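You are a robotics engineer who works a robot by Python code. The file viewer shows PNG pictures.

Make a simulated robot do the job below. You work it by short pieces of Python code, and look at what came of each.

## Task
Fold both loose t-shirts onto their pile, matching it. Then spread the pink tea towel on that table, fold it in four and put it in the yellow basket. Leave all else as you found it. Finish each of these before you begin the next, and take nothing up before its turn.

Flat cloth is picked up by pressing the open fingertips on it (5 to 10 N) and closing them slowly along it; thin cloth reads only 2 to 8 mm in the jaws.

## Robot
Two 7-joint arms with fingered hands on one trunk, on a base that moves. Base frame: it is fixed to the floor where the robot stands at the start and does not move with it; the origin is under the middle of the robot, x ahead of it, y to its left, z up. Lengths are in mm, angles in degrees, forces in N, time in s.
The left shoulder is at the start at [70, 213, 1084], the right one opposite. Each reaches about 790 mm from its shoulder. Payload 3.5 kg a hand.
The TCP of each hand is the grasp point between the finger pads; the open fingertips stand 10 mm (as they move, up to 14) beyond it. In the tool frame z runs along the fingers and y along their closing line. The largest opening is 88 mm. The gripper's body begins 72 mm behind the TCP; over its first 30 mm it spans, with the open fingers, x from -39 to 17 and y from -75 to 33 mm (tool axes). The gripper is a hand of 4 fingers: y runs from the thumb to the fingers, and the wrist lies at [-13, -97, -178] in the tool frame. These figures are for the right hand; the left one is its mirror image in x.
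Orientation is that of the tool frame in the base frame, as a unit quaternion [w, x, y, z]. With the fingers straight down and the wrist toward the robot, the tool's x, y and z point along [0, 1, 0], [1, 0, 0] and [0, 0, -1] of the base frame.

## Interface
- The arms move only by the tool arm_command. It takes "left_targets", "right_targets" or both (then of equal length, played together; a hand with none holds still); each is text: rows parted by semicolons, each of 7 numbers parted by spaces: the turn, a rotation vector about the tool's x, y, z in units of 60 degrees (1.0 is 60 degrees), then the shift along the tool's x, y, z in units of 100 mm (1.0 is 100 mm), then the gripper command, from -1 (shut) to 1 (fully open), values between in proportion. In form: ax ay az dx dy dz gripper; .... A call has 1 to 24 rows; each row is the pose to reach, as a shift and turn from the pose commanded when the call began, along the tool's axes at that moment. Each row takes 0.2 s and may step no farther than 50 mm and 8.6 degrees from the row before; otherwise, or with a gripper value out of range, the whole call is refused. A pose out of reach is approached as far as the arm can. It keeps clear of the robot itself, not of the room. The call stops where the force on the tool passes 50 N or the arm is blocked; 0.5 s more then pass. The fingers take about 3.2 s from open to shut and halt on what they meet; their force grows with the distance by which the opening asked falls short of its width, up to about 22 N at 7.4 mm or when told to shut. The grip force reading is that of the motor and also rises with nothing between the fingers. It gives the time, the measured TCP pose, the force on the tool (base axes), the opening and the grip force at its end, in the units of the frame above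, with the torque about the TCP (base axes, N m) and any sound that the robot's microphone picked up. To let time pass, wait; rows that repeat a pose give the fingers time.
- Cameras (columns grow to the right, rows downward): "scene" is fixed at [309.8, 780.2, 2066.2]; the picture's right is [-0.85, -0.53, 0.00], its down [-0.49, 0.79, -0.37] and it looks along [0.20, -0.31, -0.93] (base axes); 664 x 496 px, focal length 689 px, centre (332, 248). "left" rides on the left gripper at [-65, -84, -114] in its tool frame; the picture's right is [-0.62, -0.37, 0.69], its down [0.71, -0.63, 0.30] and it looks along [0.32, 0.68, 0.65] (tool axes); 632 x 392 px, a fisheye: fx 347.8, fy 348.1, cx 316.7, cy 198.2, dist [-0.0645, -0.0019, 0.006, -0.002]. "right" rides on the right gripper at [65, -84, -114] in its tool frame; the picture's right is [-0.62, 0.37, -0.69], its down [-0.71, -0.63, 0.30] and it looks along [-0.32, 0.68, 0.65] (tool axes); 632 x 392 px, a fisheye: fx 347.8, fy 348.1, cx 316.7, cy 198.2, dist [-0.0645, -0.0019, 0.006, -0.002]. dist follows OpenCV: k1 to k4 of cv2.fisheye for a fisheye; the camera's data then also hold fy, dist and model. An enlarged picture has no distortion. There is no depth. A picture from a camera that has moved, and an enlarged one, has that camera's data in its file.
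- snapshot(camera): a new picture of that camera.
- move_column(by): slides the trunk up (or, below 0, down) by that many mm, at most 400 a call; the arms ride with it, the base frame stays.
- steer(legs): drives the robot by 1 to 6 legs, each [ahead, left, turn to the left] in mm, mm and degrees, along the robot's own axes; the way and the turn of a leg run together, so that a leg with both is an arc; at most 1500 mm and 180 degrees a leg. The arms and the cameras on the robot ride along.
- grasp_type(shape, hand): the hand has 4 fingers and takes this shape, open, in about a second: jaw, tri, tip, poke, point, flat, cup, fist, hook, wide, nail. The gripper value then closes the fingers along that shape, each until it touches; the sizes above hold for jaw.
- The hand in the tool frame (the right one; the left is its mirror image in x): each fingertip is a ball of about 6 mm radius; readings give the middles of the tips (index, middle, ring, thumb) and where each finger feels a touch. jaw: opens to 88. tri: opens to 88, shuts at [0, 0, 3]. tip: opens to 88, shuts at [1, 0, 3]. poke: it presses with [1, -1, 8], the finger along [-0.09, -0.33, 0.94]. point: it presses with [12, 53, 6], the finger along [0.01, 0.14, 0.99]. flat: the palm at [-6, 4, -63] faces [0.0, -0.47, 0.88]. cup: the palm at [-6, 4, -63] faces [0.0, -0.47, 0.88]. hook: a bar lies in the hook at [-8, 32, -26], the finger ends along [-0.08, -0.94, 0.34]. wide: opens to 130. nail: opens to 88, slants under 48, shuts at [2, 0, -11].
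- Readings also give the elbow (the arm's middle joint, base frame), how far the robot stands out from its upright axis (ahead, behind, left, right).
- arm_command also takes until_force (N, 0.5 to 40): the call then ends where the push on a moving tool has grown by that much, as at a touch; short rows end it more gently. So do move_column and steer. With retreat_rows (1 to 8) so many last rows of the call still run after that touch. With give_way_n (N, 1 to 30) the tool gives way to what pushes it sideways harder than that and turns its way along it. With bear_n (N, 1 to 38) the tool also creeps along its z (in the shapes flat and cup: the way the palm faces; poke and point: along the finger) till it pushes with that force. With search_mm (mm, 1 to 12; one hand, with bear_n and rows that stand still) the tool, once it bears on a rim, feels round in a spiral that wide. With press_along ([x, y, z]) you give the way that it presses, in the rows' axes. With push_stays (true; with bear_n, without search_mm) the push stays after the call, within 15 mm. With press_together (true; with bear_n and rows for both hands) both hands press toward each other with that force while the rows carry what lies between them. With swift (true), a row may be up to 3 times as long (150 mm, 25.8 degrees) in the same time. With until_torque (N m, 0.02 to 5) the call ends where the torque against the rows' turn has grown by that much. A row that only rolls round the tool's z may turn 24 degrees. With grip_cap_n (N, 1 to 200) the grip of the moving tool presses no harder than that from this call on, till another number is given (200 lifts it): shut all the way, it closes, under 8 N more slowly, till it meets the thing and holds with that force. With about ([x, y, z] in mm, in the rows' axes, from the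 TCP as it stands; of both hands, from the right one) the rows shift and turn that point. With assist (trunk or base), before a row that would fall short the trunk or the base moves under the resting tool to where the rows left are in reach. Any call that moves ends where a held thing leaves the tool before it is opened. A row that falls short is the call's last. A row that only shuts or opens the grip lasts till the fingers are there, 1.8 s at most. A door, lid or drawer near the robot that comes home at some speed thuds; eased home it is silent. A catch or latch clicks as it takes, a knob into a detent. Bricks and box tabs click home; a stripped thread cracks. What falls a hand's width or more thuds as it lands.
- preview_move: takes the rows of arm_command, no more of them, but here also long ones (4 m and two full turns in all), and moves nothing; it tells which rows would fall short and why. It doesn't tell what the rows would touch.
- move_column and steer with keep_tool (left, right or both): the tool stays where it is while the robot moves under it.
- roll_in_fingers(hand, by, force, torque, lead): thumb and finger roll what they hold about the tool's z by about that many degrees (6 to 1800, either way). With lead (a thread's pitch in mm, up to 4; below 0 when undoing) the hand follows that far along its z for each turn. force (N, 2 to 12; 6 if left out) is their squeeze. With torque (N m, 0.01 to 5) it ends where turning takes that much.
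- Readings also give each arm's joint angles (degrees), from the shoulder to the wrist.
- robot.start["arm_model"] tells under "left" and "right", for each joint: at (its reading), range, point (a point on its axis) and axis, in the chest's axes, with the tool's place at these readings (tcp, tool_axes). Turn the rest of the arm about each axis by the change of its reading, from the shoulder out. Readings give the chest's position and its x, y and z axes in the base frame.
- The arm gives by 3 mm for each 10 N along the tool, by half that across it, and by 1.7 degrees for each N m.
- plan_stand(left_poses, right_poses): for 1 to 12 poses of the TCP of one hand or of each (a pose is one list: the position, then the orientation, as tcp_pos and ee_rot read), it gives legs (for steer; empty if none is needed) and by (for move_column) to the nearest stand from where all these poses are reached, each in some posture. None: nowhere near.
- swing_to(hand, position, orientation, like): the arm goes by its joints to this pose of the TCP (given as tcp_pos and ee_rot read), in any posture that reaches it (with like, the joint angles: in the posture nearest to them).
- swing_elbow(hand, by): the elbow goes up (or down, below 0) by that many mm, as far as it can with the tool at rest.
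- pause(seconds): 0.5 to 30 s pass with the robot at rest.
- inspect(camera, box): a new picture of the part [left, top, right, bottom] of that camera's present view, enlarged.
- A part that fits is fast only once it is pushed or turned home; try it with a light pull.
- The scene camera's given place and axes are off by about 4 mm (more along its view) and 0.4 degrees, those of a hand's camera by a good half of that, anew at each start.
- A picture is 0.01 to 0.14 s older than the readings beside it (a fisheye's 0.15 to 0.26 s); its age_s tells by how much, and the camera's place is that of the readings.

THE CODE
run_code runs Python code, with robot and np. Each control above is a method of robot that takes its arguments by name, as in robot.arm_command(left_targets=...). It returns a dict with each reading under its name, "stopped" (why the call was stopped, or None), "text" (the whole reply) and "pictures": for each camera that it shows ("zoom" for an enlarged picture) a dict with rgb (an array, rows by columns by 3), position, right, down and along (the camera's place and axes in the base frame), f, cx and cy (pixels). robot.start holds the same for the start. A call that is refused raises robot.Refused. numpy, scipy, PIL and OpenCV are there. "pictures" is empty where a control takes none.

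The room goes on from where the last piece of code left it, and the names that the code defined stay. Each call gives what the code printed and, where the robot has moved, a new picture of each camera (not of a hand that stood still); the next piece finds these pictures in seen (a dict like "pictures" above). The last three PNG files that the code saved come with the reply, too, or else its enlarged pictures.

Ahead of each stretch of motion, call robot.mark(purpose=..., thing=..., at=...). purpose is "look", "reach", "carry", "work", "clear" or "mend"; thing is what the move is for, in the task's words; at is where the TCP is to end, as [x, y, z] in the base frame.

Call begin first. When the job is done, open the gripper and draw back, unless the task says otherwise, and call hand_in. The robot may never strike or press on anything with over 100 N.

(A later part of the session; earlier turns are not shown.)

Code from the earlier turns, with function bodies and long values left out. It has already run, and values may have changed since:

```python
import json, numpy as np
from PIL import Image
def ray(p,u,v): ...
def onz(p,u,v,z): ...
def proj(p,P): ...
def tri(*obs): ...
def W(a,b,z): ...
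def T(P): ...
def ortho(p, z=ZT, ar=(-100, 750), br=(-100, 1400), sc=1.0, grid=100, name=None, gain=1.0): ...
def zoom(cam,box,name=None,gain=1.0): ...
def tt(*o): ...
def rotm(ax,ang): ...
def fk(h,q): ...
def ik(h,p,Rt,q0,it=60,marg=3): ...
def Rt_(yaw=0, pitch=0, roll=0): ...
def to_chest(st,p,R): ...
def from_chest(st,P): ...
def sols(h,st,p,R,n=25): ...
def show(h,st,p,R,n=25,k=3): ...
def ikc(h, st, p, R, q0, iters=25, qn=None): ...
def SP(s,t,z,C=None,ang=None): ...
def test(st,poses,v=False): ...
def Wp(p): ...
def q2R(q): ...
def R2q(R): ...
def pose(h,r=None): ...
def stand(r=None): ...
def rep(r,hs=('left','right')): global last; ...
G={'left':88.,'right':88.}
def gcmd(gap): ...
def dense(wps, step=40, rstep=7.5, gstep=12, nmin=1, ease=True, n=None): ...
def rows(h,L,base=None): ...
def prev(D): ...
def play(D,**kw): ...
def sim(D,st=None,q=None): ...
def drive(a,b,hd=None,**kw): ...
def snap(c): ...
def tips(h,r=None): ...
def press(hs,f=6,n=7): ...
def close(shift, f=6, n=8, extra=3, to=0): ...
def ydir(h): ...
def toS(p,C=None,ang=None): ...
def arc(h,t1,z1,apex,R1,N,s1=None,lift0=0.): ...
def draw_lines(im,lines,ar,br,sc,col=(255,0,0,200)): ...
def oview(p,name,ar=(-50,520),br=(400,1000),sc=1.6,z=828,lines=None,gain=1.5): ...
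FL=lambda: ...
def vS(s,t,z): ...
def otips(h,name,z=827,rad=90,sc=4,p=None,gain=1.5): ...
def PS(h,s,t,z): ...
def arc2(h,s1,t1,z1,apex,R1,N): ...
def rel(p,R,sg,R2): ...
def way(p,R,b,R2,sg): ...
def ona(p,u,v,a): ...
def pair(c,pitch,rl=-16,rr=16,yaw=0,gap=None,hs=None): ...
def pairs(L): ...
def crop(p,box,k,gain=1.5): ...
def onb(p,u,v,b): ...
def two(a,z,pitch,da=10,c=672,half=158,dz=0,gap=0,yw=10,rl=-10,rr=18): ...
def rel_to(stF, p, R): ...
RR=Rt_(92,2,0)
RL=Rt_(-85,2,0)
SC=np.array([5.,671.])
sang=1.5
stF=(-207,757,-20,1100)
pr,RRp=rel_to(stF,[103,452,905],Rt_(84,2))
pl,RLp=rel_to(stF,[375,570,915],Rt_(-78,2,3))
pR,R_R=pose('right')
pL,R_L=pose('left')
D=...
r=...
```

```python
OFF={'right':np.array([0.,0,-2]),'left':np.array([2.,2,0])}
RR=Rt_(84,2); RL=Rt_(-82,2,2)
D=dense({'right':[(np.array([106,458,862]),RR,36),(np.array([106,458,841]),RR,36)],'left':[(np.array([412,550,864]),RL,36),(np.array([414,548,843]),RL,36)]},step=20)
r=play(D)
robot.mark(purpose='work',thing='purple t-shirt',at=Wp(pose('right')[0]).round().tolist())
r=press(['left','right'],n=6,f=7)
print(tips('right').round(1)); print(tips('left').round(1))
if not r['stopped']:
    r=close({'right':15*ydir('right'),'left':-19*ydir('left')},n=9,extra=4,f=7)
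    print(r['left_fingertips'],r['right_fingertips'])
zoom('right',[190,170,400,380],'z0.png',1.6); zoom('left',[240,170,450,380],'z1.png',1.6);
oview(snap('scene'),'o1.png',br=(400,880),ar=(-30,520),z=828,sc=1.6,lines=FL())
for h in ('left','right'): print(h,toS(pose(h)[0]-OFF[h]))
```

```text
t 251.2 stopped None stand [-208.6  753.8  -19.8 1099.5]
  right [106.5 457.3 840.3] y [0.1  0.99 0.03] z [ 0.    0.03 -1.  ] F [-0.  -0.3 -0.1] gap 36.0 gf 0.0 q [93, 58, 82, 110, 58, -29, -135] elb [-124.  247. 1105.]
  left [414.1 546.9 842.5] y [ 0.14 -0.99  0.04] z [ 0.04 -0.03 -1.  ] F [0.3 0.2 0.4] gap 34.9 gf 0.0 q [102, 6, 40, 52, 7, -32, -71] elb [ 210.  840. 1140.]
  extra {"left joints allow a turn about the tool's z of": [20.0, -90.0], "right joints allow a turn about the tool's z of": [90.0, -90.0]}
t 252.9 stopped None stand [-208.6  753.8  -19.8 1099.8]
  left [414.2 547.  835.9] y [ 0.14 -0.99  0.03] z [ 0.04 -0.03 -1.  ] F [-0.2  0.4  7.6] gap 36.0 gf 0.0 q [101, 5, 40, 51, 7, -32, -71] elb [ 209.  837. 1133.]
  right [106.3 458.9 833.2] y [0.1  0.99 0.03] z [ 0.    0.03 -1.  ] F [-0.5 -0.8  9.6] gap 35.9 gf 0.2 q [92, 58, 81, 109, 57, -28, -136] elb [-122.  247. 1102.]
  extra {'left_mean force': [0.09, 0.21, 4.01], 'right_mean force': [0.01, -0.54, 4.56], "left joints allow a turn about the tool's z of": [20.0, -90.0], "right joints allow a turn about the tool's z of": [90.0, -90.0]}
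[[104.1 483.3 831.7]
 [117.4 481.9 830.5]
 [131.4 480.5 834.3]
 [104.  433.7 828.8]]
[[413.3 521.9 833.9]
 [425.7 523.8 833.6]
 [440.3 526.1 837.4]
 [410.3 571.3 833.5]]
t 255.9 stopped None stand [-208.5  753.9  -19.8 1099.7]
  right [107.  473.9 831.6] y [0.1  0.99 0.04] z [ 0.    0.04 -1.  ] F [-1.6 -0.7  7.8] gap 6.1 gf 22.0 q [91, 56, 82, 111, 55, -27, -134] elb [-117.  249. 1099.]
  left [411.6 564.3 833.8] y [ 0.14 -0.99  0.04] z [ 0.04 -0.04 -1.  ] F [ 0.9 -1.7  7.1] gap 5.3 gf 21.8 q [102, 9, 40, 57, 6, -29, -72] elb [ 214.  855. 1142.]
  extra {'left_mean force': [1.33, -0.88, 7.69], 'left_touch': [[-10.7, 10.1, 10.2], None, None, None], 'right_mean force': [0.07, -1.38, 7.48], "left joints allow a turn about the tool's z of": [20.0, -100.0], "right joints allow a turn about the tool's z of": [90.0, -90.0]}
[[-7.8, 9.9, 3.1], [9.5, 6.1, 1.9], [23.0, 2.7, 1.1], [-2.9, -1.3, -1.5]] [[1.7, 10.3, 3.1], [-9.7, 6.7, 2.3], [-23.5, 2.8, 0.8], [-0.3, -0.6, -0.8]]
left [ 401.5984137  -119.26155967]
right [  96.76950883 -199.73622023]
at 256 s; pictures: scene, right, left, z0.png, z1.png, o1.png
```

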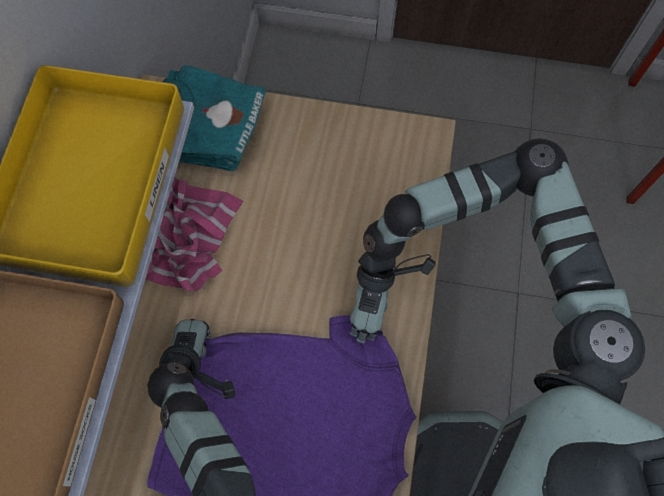

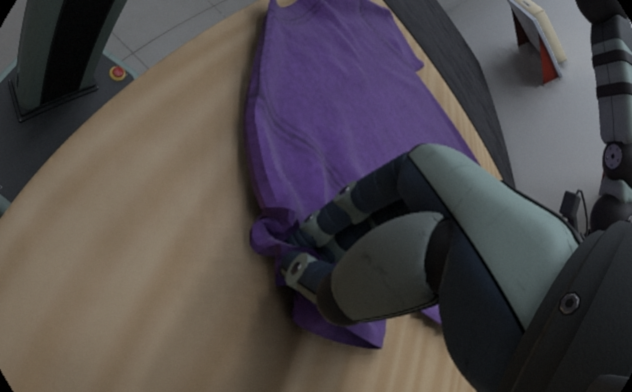

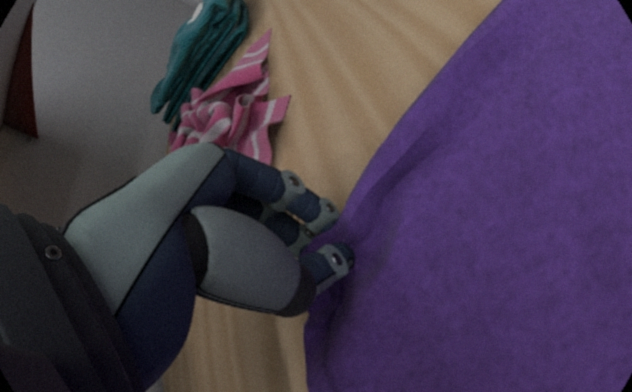

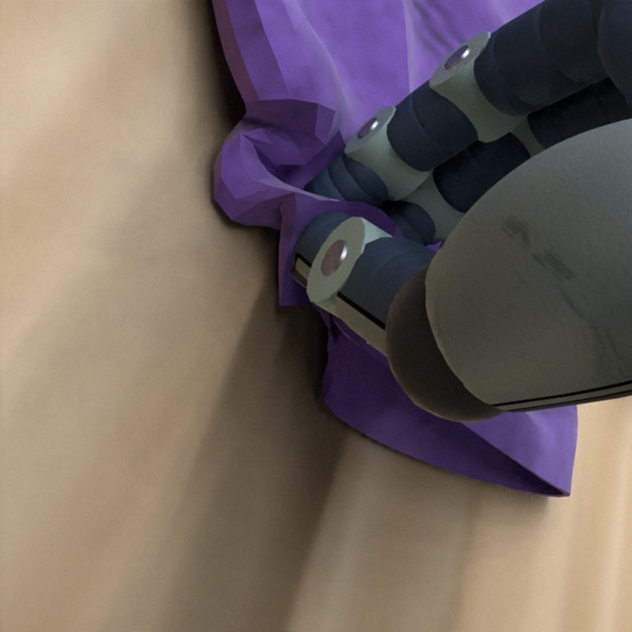

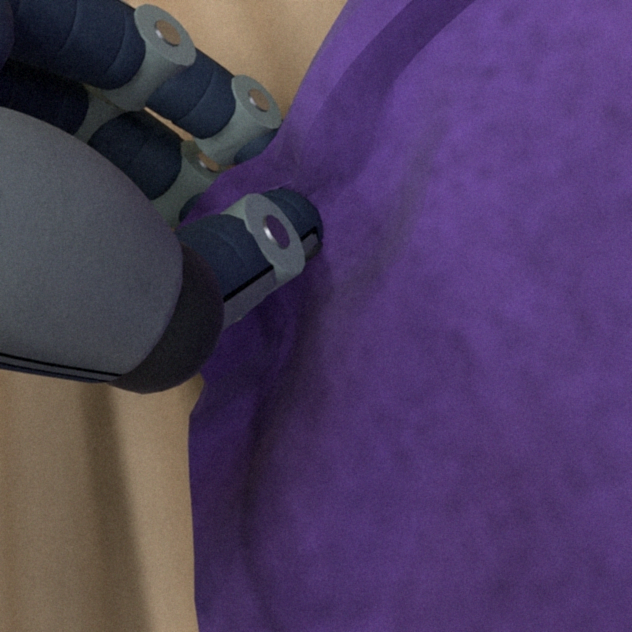

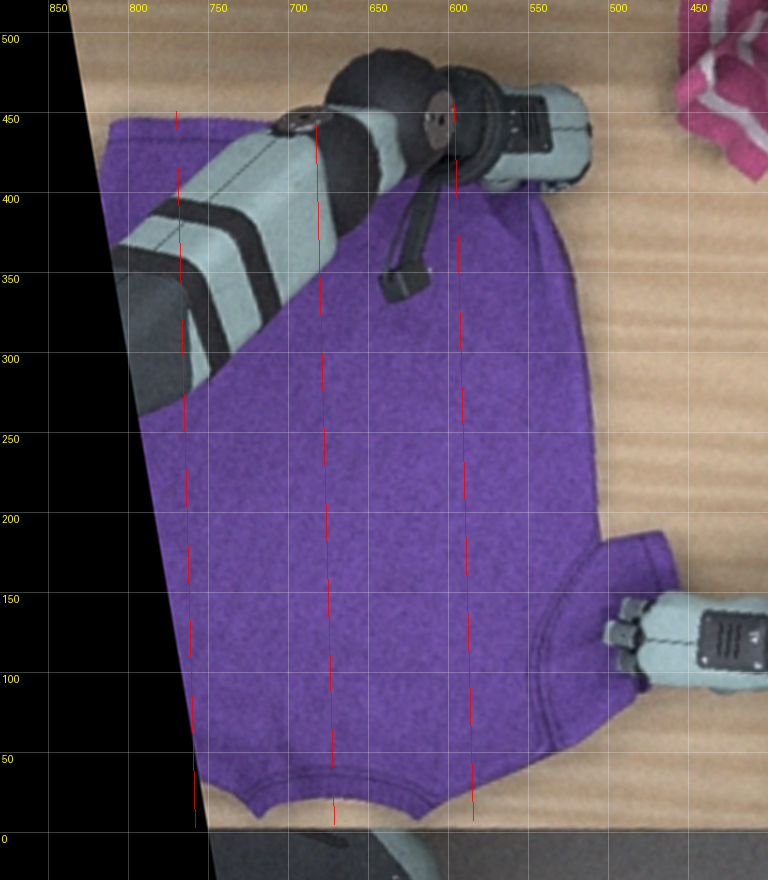

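```python
import inspect as _i
print(SC,sang,OFF,G)
print(pose('left'),pose('right'),stand())
```

```text
[  5. 671.] 1.5 {'right': array([ 0.,  0., -2.]), 'left': array([2., 2., 0.])} {'left': 0.0, 'right': 0.0}
(array([411.58269963, 564.2919292 , 833.8       ]), array([[ 0.98933198,  0.13952762,  0.04188412],
       [ 0.1410364 , -0.98936694, -0.03552182],
       [ 0.03648249,  0.04105006, -0.99849082]])) (array([106.96483305, 473.86535481, 831.6       ]), array([[-0.99473793,  0.10242111,  0.0025222 ],
       [ 0.10243518,  0.99382341,  0.04268556],
       [ 0.00186528,  0.04271931, -0.99908537]])) (np.float64(-208.52050525909337), np.float64(753.8620357111058), np.float64(-19.75), 1099.7)
at 256 s; pictures: none, as the robot has not moved
```

```python
SC=np.array([7.,668.]); sang=0.7
p=snap('scene'); oview(p,'o.png',ar=(-60,700),br=(0,1000),sc=1.1,lines=FL())
Image.fromarray(p['rgb']).save('s.png')
pl=snap('left'); pr=snap('right')
Image.fromarray(np.hstack([pl['rgb'],pr['rgb']])).save('h.png')
for h in ('left','right'): print(h,toS(pose(h)[0]-OFF[h]))
```

```text
left [ 401.26121916 -110.61853495]
right [  97.58562951 -195.3414273 ]
at 256 s; pictures: o.png, s.png, h.png
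```

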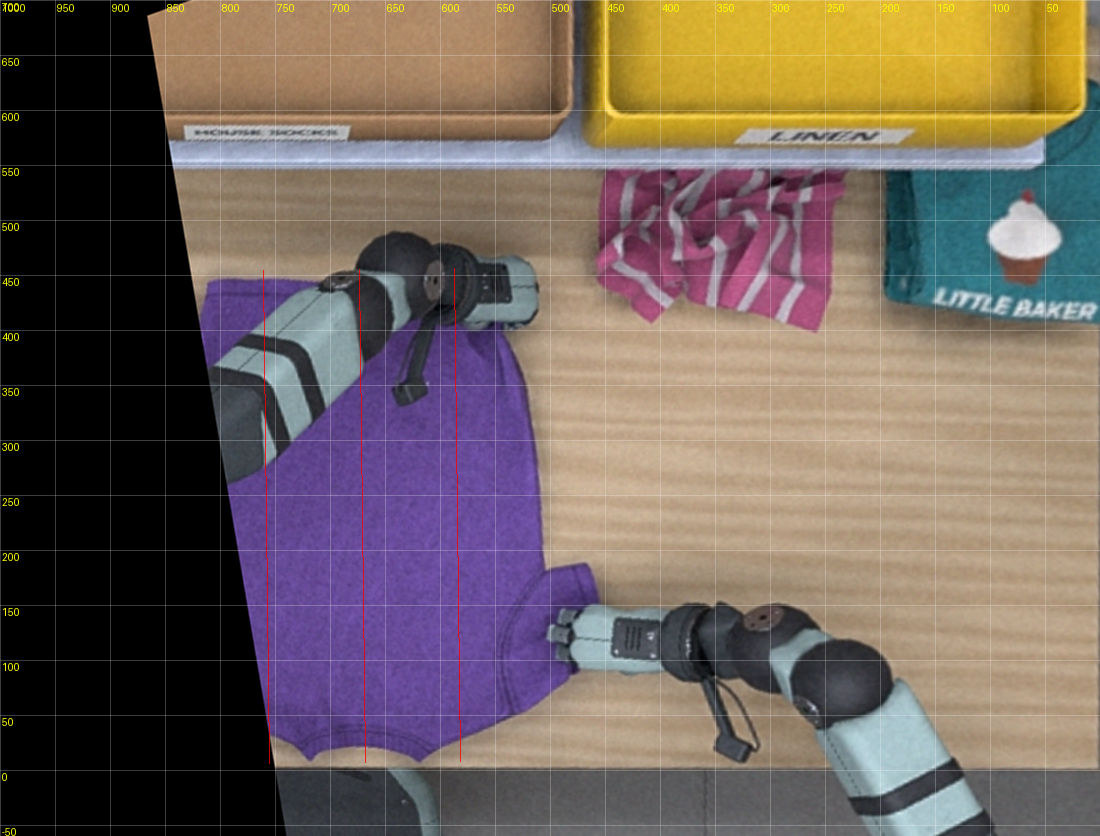

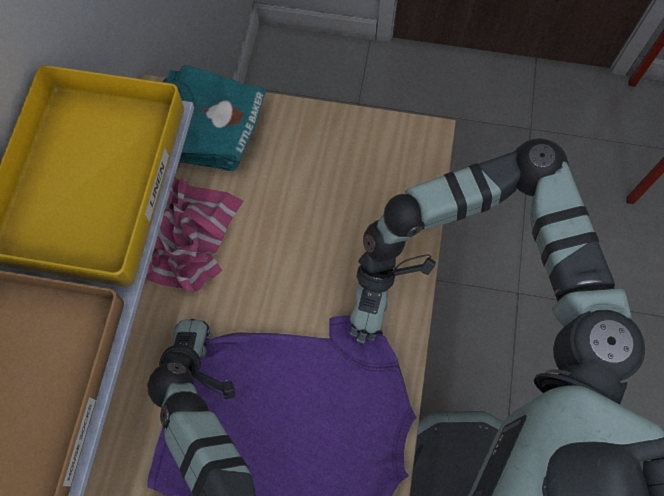

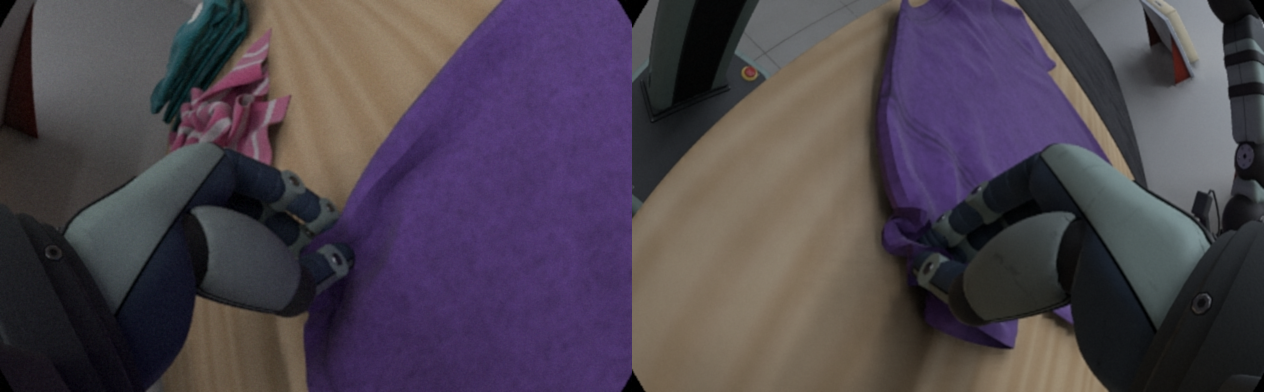

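```python
D={'right':arc('right',26,851,82,Rt_(86,-22),16),'left':arc('left',-54,850,30,Rt_(-88,20,2),16)}
r=prev(D)
if 'every row is in reach' in r['text']:
    robot.mark(purpose='work',thing='purple t-shirt: fold its right side in',at=W(*D['right'][-1][0]).tolist())
    play(D)
    p=snap('scene'); oview(p,'o.png',ar=(-60,520),br=(400,900),sc=1.8,lines=FL())
```

```text
preview N 16 : every row is in reach
left fingertips at the last pose, as now bent (base frame): [[642.0, 702.0, 846.0], [656.0, 713.0, 846.0], [667.0, 722.0, 846.0], [642.0, 715.0, 846.0]]
right fingertips at the last pose, as now bent (base frame): [[331.0, 673.0, 838.0], [343.0, 675.0, 840.0], [356.0, 677.0, 843.0], [336.0, 666.0, 846.0]]
t 260.3 stopped None stand [-208.5  753.9  -19.8 1099.9]
  right [105.6 694.8 844.6] y [ 0.07  0.92 -0.38] z [-0.02 -0.38 -0.92] F [-0.  -0.1 -0.1] gap 5.8 gf 21.3 q [101, 4, 83, 112, 66, -6, -86] elb [  63.  437. 1151.]
  left [410.3 621.5 845. ] y [ 0.03 -0.94  0.34] z [ 0.04 -0.34 -0.94] F [0.6 0.5 0.3] gap 2.0 gf 22.3 q [101, 28, 42, 69, -12, -29, -82] elb [ 225.  951. 1129.]
  extra {"left joints allow a turn about the tool's z of": [40.0, -140.0], "right joints allow a turn about the tool's z of": [60.0, -60.0]}
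at 260 s; pictures: scene, right, left, o.png
```

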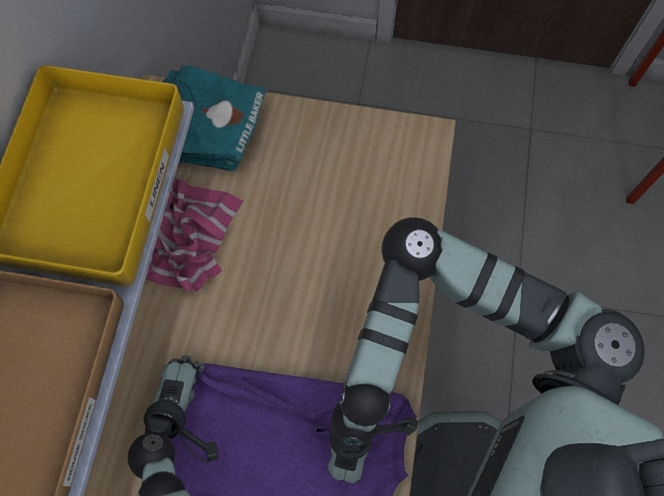

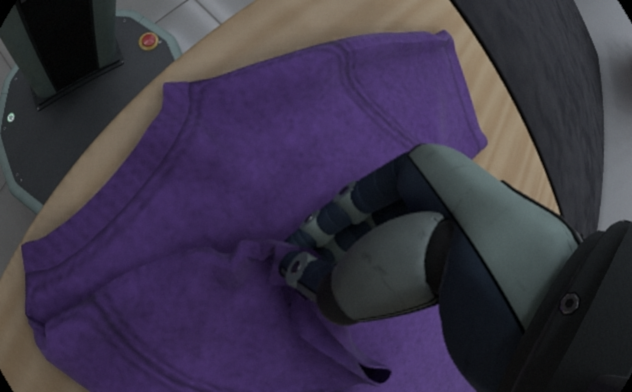

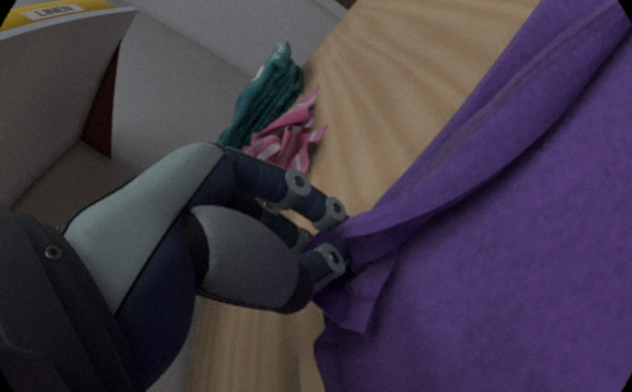

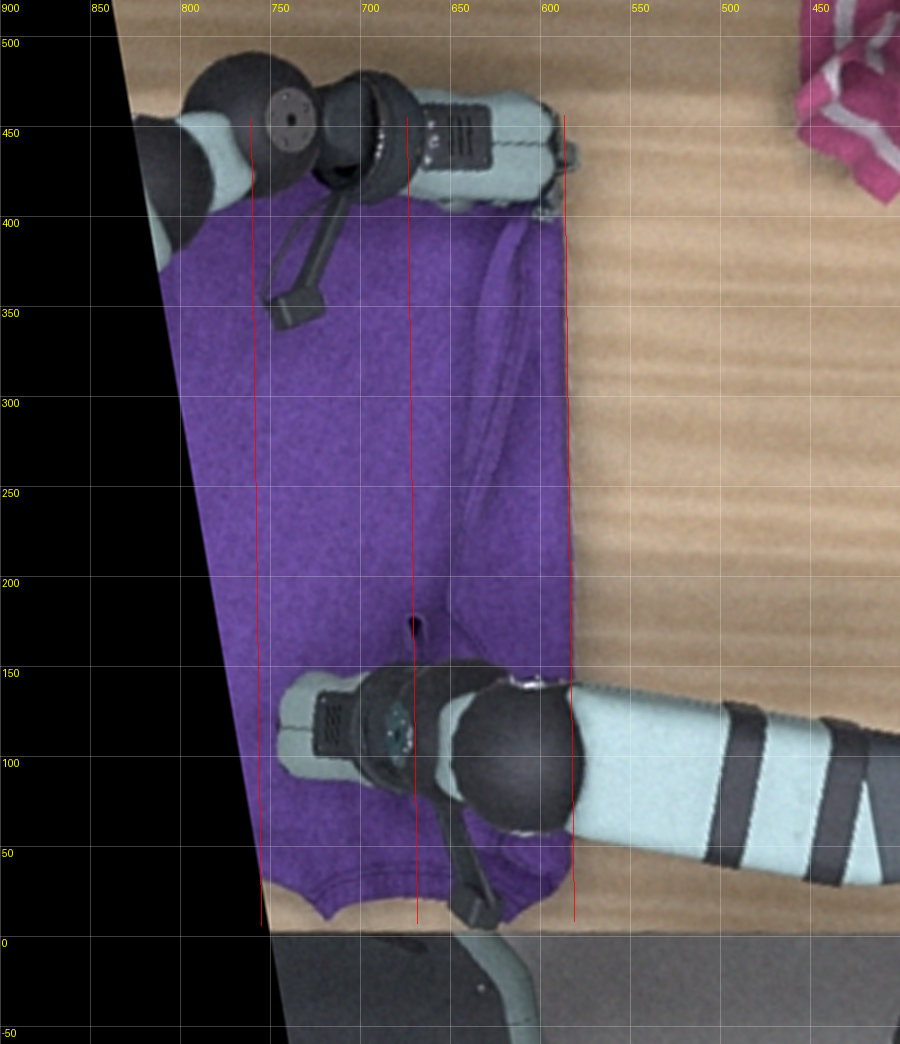

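```python
pr=snap('right'); pl=snap('left')
oview(pr,'o.png',ar=(-40,300),br=(650,1000),sc=2.4,lines=FL())
z=zoom('right',[340,0,632,200],'z.png',1.3)
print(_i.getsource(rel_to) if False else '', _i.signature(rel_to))
```

```text
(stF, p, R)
at 260 s; pictures: o.png, z.png
```

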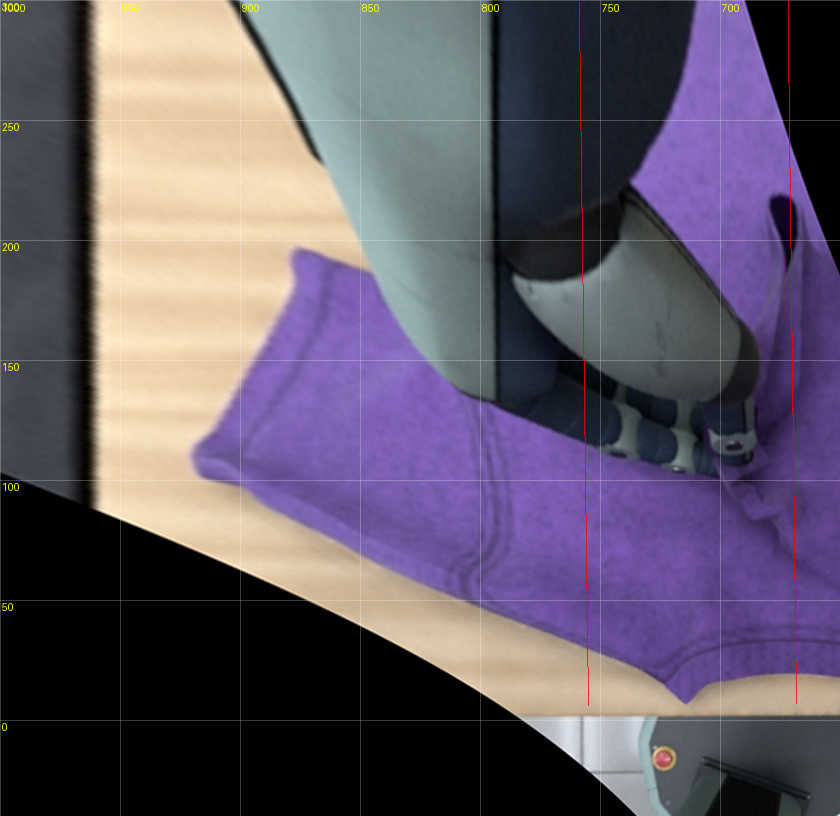

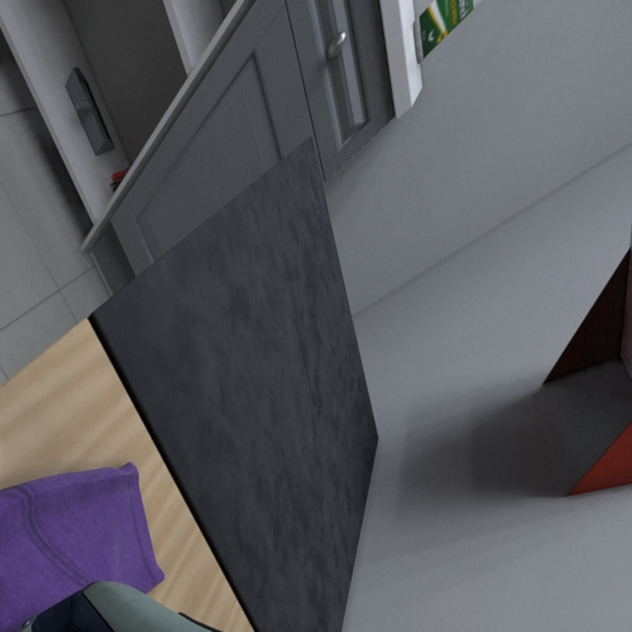

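```python
for st in [(-204,580,18,1100),(-204,580,18,1085),(-204,600,16,1090),(-204,570,14,1090),(-204,620,20,1090),(-204,560,20,1090)]:
    P={'left':[(np.array([122,890,834.]),Rt_(-92,2)),(np.array([122,770,930.]),Rt_(-91,-10)),(np.array([122,645,848.]),Rt_(-88,-22))],
       'right':[(np.array([410,786,832.]),Rt_(82,2,-2)),(np.array([410,760,875.]),Rt_(85,10,-2)),(np.array([410,735,848.]),Rt_(88,20,-2))]}
    print(st,test(st,P))
stF=(-204,580,18,1100)
test(stF,P,True)
tl=rel_to(stF,np.array([115,880,915.]),Rt_(-92,2)); tr=rel_to(stF,np.array([375,770,890.]),Rt_(82,2,-2))
print(tl,tr)
```

```text
(-204, 580, 18, 1100) 25
(-204, 580, 18, 1085) 25
(-204, 600, 16, 1090) 23
(-204, 570, 14, 1090) 14
(-204, 620, 20, 1090) 19
(-204, 560, 20, 1090) 26
left [122. 890. 834.] q [ 125.   40.   23.  105.   13.  -45. -128.] elb [ -67. 1038. 1214.] wr [ 138.  992. 1008.] 39
left [122. 770. 930.] q [ 130.   34.   56.  119.   37.  -33. -105.] elb [ -51. 1004. 1254.] wr [ 136.  834. 1122.] 25
left [122. 645. 848.] q [115.   4.  66. 112.  45. -14. -85.] elb [  57.  880. 1215.] wr [ 134.  669. 1049.] 27
right [410. 786. 832.] q [ 96.   3.  50.  45.  18. -33. -81.] elb [ 205.  496. 1115.] wr [ 402.  683. 1007.] 26
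right [410. 760. 875.] q [101.  15.  55.  59.  13. -30. -85.] elb [ 218.  434. 1140.] wr [ 405.  634. 1034.] 38
right [410. 735. 848.] q [ 94.  24.  57.  63.   2. -31. -91.] elb [ 223.  390. 1103.] wr [411. 583. 982.] 47
(array([227.37465278, 795.7715955 , 914.9       ]), array([[ 0.76884183, -0.63904947, -0.0223161 ],
       [-0.639439  , -0.76837347, -0.02683219],
       [ 0.        ,  0.0348995 , -0.99939083]])) (array([365.61004115, 549.61924958, 889.9       ]), array([[-6.96492947e-01,  7.15865592e-01,  4.93358847e-02],
       [ 7.16715483e-01,  6.97365385e-01, -6.60876367e-04],
       [-3.48782369e-02,  3.48994967e-02, -9.98782025e-01]]))
at 260 s; pictures: none, as the robot has not moved
```

```python
pL,RL=pose('left'); pR,RR=pose('right')
D=dense({'right':[(pR+[0,8,4],RR,18),(pR+[0,20,10],RR,36),(pR+[0,28,55],Rt_(86,-12),36),(np.array([165,625,925.]),Rt_(70,0),36),(np.array([280,560,910.]),Rt_(52,2),36),(tr[0],tr[1],36)],
         'left':[(pL+[0,6,3],RL,18),(pL+[0,15,9],RL,36),(pL+[-8,32,40],Rt_(-90,16,2),36),(np.array([345,755,905.]),Rt_(-105,6),36),(np.array([270,795,915.]),Rt_(-122,2),36),(tl[0],tl[1],36)]},step=36,gstep=7)
r=prev(D); sim(D)
```

```text
preview N 18 : every row is in reach
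left fingertips at the last pose, as now bent (base frame): [[397.0, 801.0, 913.0], [417.0, 797.0, 913.0], [431.0, 798.0, 914.0], [408.0, 805.0, 916.0]]
right fingertips at the last pose, as now bent (base frame): [[633.0, 640.0, 886.0], [643.0, 633.0, 887.0], [654.0, 625.0, 890.0], [631.0, 630.0, 890.0]]
right 0 [106. 696. 845.] [104.   3.  78. 111.  60.  -8. -86.] elb [  58.  443. 1168.] wr [ 116.  673. 1047.] e 0 m 24
right 4 [106. 709. 851.] [112.  -1.  72. 111.  50. -12. -81.] elb [  52.  466. 1204.] wr [ 115.  687. 1053.] e 0 m 22
right 8 [122. 690. 916.] [115.  18.  75. 118.  41. -15. -80.] elb [  10.  380. 1217.] wr [ 119.  614. 1104.] e 0 m 26
right 12 [225. 581. 919.] [113.  31.  67. 103.  35. -19. -87.] elb [ -26.  324. 1193.] wr [ 185.  488. 1095.] e 0 m 41
right 16 [352. 550. 894.] [106.  16.  63.  71.  31. -22. -85.] elb [  30.  381. 1167.] wr [ 285.  471. 1068.] e 0 m 39
right 17 [366. 550. 890.] [105.  13.  62.  66.  30. -23. -84.] elb [  38.  392. 1162.] wr [ 296.  473. 1065.] e 0 m 36
left 0 [410. 622. 845.] [ 99.  27.  42.  66. -13. -31. -82.] elb [ 221.  947. 1123.] wr [412. 774. 980.] e 0 m 50
left 4 [410. 632. 851.] [100.  29.  43.  68. -11. -31. -84.] elb [ 220.  957. 1126.] wr [412. 783. 985.] e 0 m 52
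left 8 [382. 697. 897.] [115.  34.  35.  79.  -4. -41. -89.] elb [ 203.  992. 1188.] wr [ 405.  826. 1052.] e 0 m 55
left 12 [303. 785. 912.] [ 134.   39.   20.   96.    2.  -51. -106.] elb [ 164. 1031. 1245.] wr [ 359.  878. 1083.] e 0 m 36
left 16 [234. 796. 915.] [ 141.   38.   17.  110.    7.  -52. -117.] elb [ 145. 1036. 1270.] wr [ 308.  869. 1089.] e 0 m 29
left 17 [227. 796. 915.] [ 142.   38.   17.  111.    8.  -51. -119.] elb [ 144. 1037. 1270.] wr [ 303.  867. 1089.] e 0 m 28
at 260 s; pictures: scene
```

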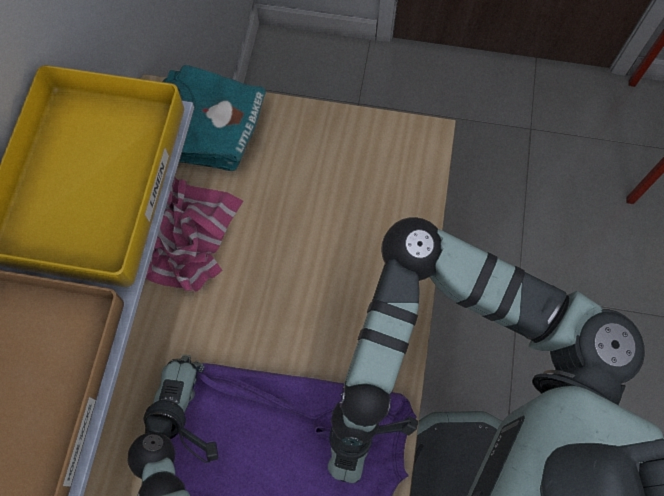

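```python
robot.mark(purpose='clear',thing='purple t-shirt: let go of the right flap',at=W(*tr[0]).tolist())
r=play(D)
if not r['stopped']:
    robot.mark(purpose='reach',thing='purple t-shirt: left sleeve and hem',at=W(115,880,915).tolist())
    drive(-204,580,18)
    p=snap('scene'); oview(p,'o.png',ar=(-60,520),br=(400,900),sc=1.8,lines=FL())
    oview(snap('left'),'l.png',ar=(-40,500),br=(550,1000),sc=1.8,lines=FL())
    oview(snap('right'),'r.png',ar=(100,520),br=(550,1000),sc=1.8,lines=FL())
```

```text
t 264.6 stopped None stand [-208.6  753.8  -19.8 1101.3]
  right [365.6 547.9 888.5] y [0.72 0.69 0.03] z [ 0.04 -0.01 -1.  ] F [ 0.1 -0.1  0. ] gap 35.2 gf 0.2 q [95, 16, 84, 64, 50, -13, -100] elb [  41.  380. 1125.]
  left [226.8 795.  916.2] y [-0.64 -0.77  0.04] z [-0.02 -0.03 -1.  ] F [0.3 0.3 0.2] gap 35.5 gf 0.0 q [144, 34, 11, 113, -1, -50, -115] elb [ 142. 1024. 1287.]
  extra {"left joints allow a turn about the tool's z of": [80.0, -90.0], "right joints allow a turn about the tool's z of": [100.0, -40.0]}
t 266.6 stopped None stand [-203.7  575.1   18.2 1101.4]
  left [115.5 875.  916.2] y [-0.03 -1.    0.04] z [-0.   -0.04 -1.  ] F [-0.1  0.1  0. ] gap 35.5 gf 0.1 q [144, 34, 11, 113, -1, -50, -115] elb [ -92. 1004. 1286.]
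  right [376.3 764.6 888.8] y [0.14 0.99 0.03] z [ 0.04  0.02 -1.  ] F [0.  0.1 0. ] gap 35.2 gf 0.1 q [95, 16, 84, 64, 50, -13, -100] elb [ 223.  434. 1125.]
at 267 s; pictures: scene, right, left, o.png, l.png, r.png
```

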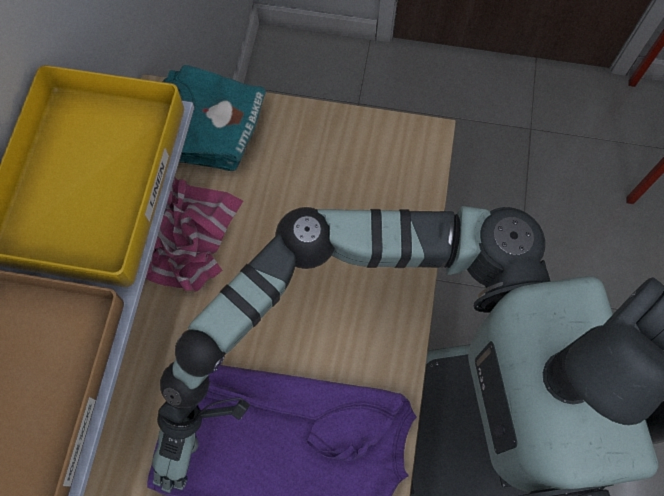

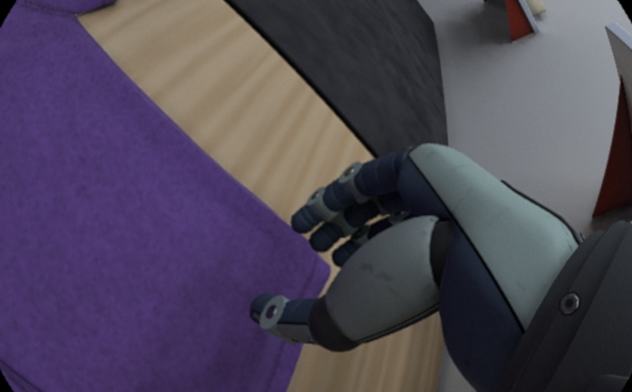

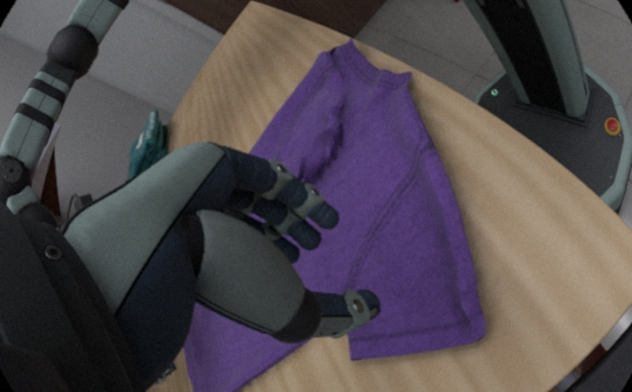

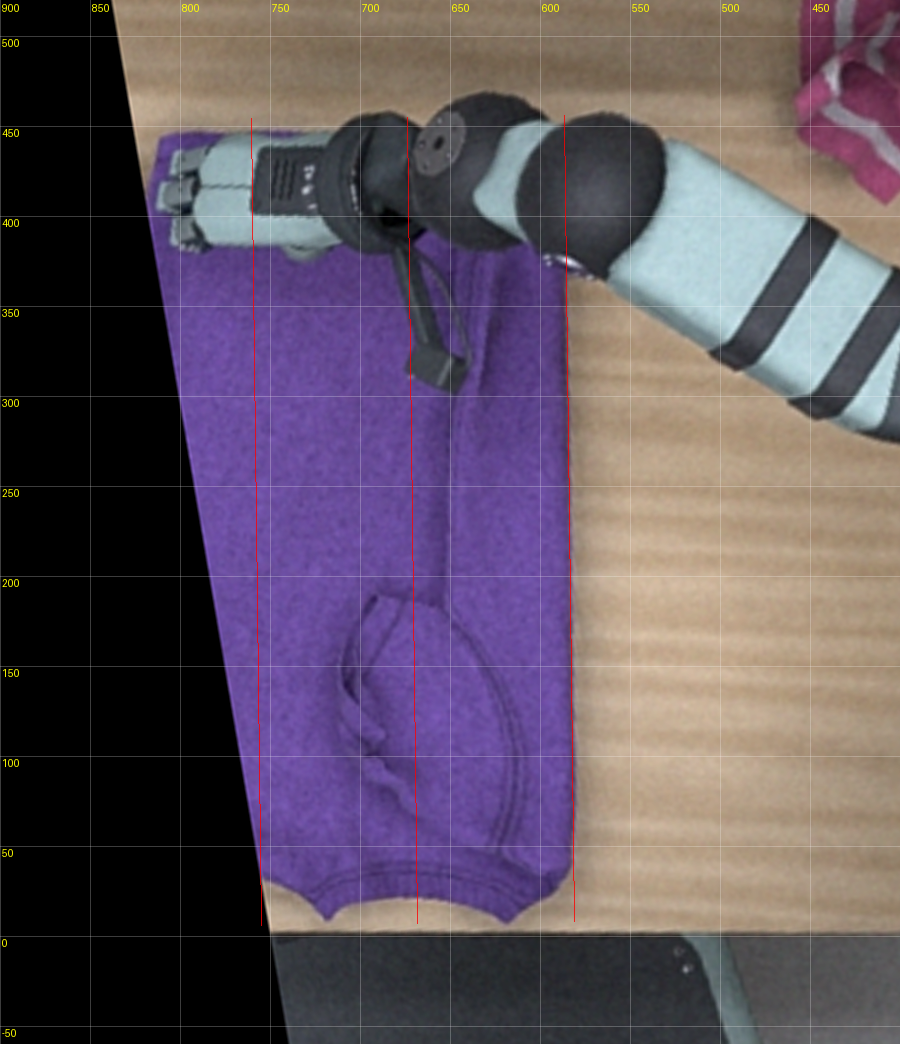

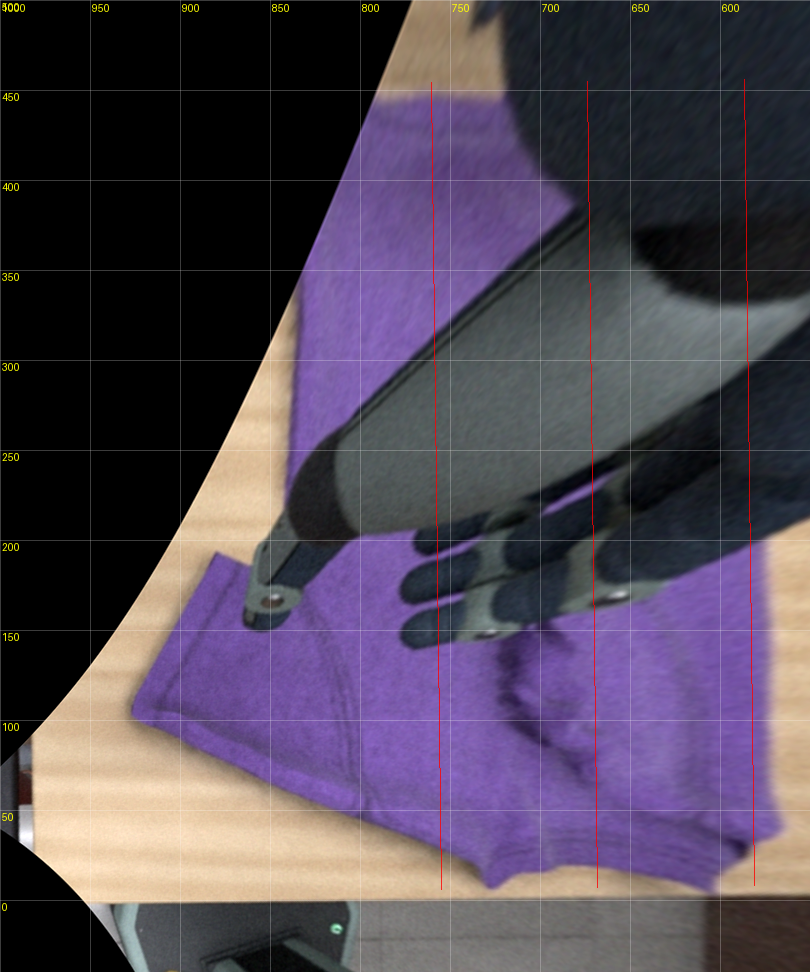

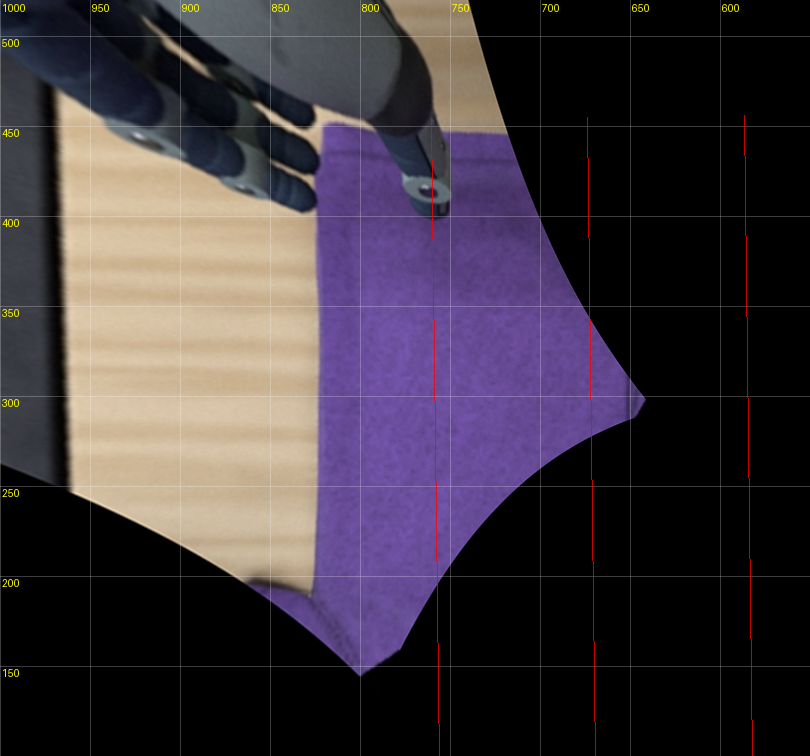

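```python
gl=np.array([120,888,842.]); gr=np.array([412,790,841.])
D=dense({'left':[(gl+[0,-2,22],Rt_(-92,2),36),(gl,Rt_(-92,2),36)],'right':[(gr+[-6,-4,20],Rt_(84,2,-2),36),(gr,Rt_(84,2,-2),36)]},step=25)
r=prev(D)
if 'every row is in reach' in r['text']:
    robot.mark(purpose='reach',thing='purple t-shirt: left sleeve and hem corner',at=W(*gl).tolist())
    play(D)
    r=press(['left','right'],f=7,n=6)
    otips('left','l.png'); otips('right','r.png')
    print(tips('left').round(),tips('right').round())
```

```text
preview N 4 : every row is in reach
left fingertips at the last pose, as now bent (base frame): [[278.0, 827.0, 839.0], [291.0, 832.0, 839.0], [304.0, 836.0, 842.0], [265.0, 875.0, 838.0]]
right fingertips at the last pose, as now bent (base frame): [[570.0, 894.0, 838.0], [583.0, 898.0, 839.0], [596.0, 902.0, 842.0], [588.0, 849.0, 838.0]]
t 268.4 stopped None stand [-203.7  575.1   18.  1101.4]
  left [119.2 888.7 841.5] y [-0.03 -1.    0.04] z [-0.   -0.04 -1.  ] F [-0.4  0.3  0.3] gap 35.5 gf 0.0 q [132, 33, 10, 108, -5, -44, -121] elb [ -54. 1012. 1246.]
  right [412.2 791.3 840.4] y [0.11 0.99 0.04] z [ 0.04  0.03 -1.  ] F [ 0.  -0.2 -0.1] gap 35.2 gf 0.1 q [91, 2, 75, 36, 43, -27, -108] elb [ 206.  504. 1098.]
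  extra {"left joints allow a turn about the tool's z of": [80.0, -320.0], "right joints allow a turn about the tool's z of": [110.0, -10.0]}
t 270.2 stopped None stand [-203.7  575.2   18.  1101.5]
  left [119.5 888.3 834.2] y [-0.03 -1.    0.03] z [ 0.   -0.03 -1.  ] F [0.3 0.8 7. ] gap 37.1 gf 0.1 q [130, 32, 10, 108, -5, -44, -121] elb [ -48. 1012. 1242.]
  right [411.6 791.6 834.1] y [0.11 0.99 0.03] z [ 0.04  0.03 -1.  ] F [0.5 0.1 8.6] gap 35.4 gf 0.0 q [90, 1, 74, 34, 42, -28, -108] elb [ 204.  509. 1093.]
  extra {'left_mean force': [-0.27, 0.66, 3.85], 'right_mean force': [0.36, -0.16, 4.13], "left joints allow a turn about the tool's z of": [80.0, -110.0], "right joints allow a turn about the tool's z of": [110.0, -10.0]}
[[113. 865. 832.]
 [128. 864. 832.]
 [142. 863. 836.]
 [121. 914. 831.]] [[410. 816. 832.]
 [423. 814. 832.]
 [437. 812. 836.]
 [410. 768. 830.]]
at 270 s; pictures: scene, right, left, l.png, r.png
```

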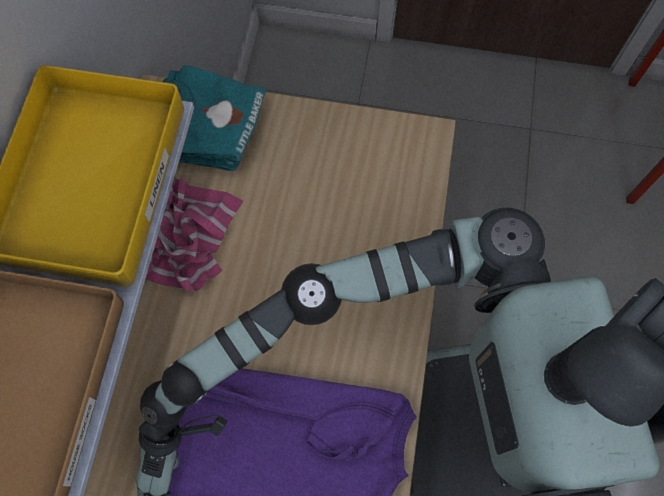

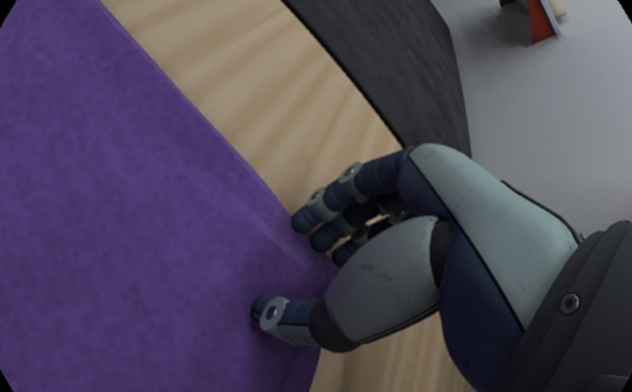

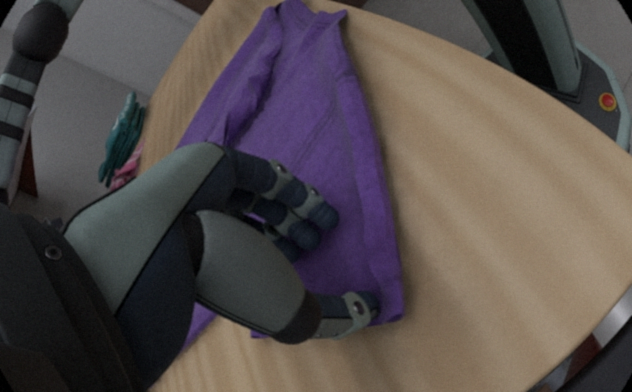

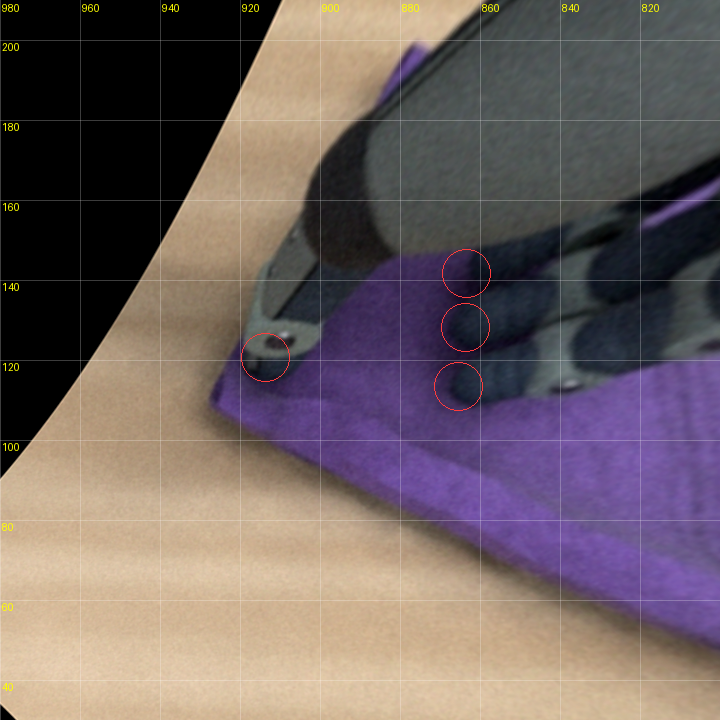

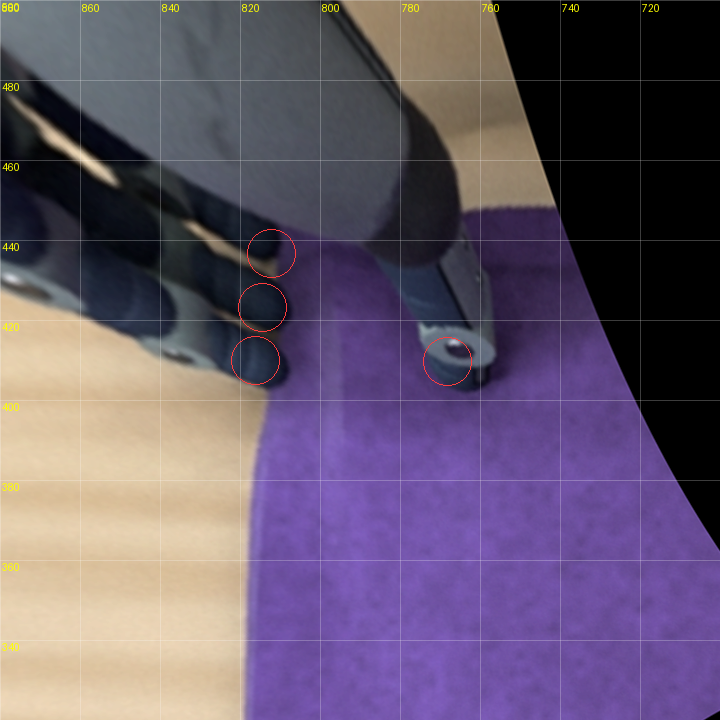

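```python
robot.mark(purpose='work',thing='purple t-shirt: pinch left sleeve and hem corner',at=W(*(pose('left')[0]+13*ydir('left'))).tolist())
r=close({'left':13*ydir('left'),'right':-18*ydir('right')},n=9,extra=4,f=7)
p=snap('scene'); oview(p,'o.png',ar=(-60,520),br=(400,900),sc=1.8,lines=FL())
for h in ('left','right'): print(h,toS(pose(h)[0]-OFF[h]))
```

```text
t 273.4 stopped None stand [-203.7  575.1   18.  1101.5]
  left [119.7 874.1 832.4] y [-0.03 -1.    0.04] z [-0.   -0.04 -1.  ] F [ 1.6 -0.1  6.2] gap 4.8 gf 21.9 q [130, 32, 11, 109, -6, -42, -120] elb [ -45. 1010. 1241.]
  right [410.2 774.8 831.8] y [0.11 0.99 0.04] z [ 0.04  0.04 -1.  ] F [0.5 2.  7.2] gap 10.0 gf 22.0 q [90, 7, 76, 43, 41, -24, -108] elb [ 215.  478. 1094.]
  extra {'left_mean force': [0.51, 0.89, 7.27], 'right_mean force': [-0.28, 2.16, 7.1], "left joints allow a turn about the tool's z of": [80.0, -100.0], "right joints allow a turn about the tool's z of": [110.0, -20.0]}
left [113.17163617 202.77580478]
right [404.43318311 101.85527331]
at 274 s; pictures: scene, right, left, o.png
```

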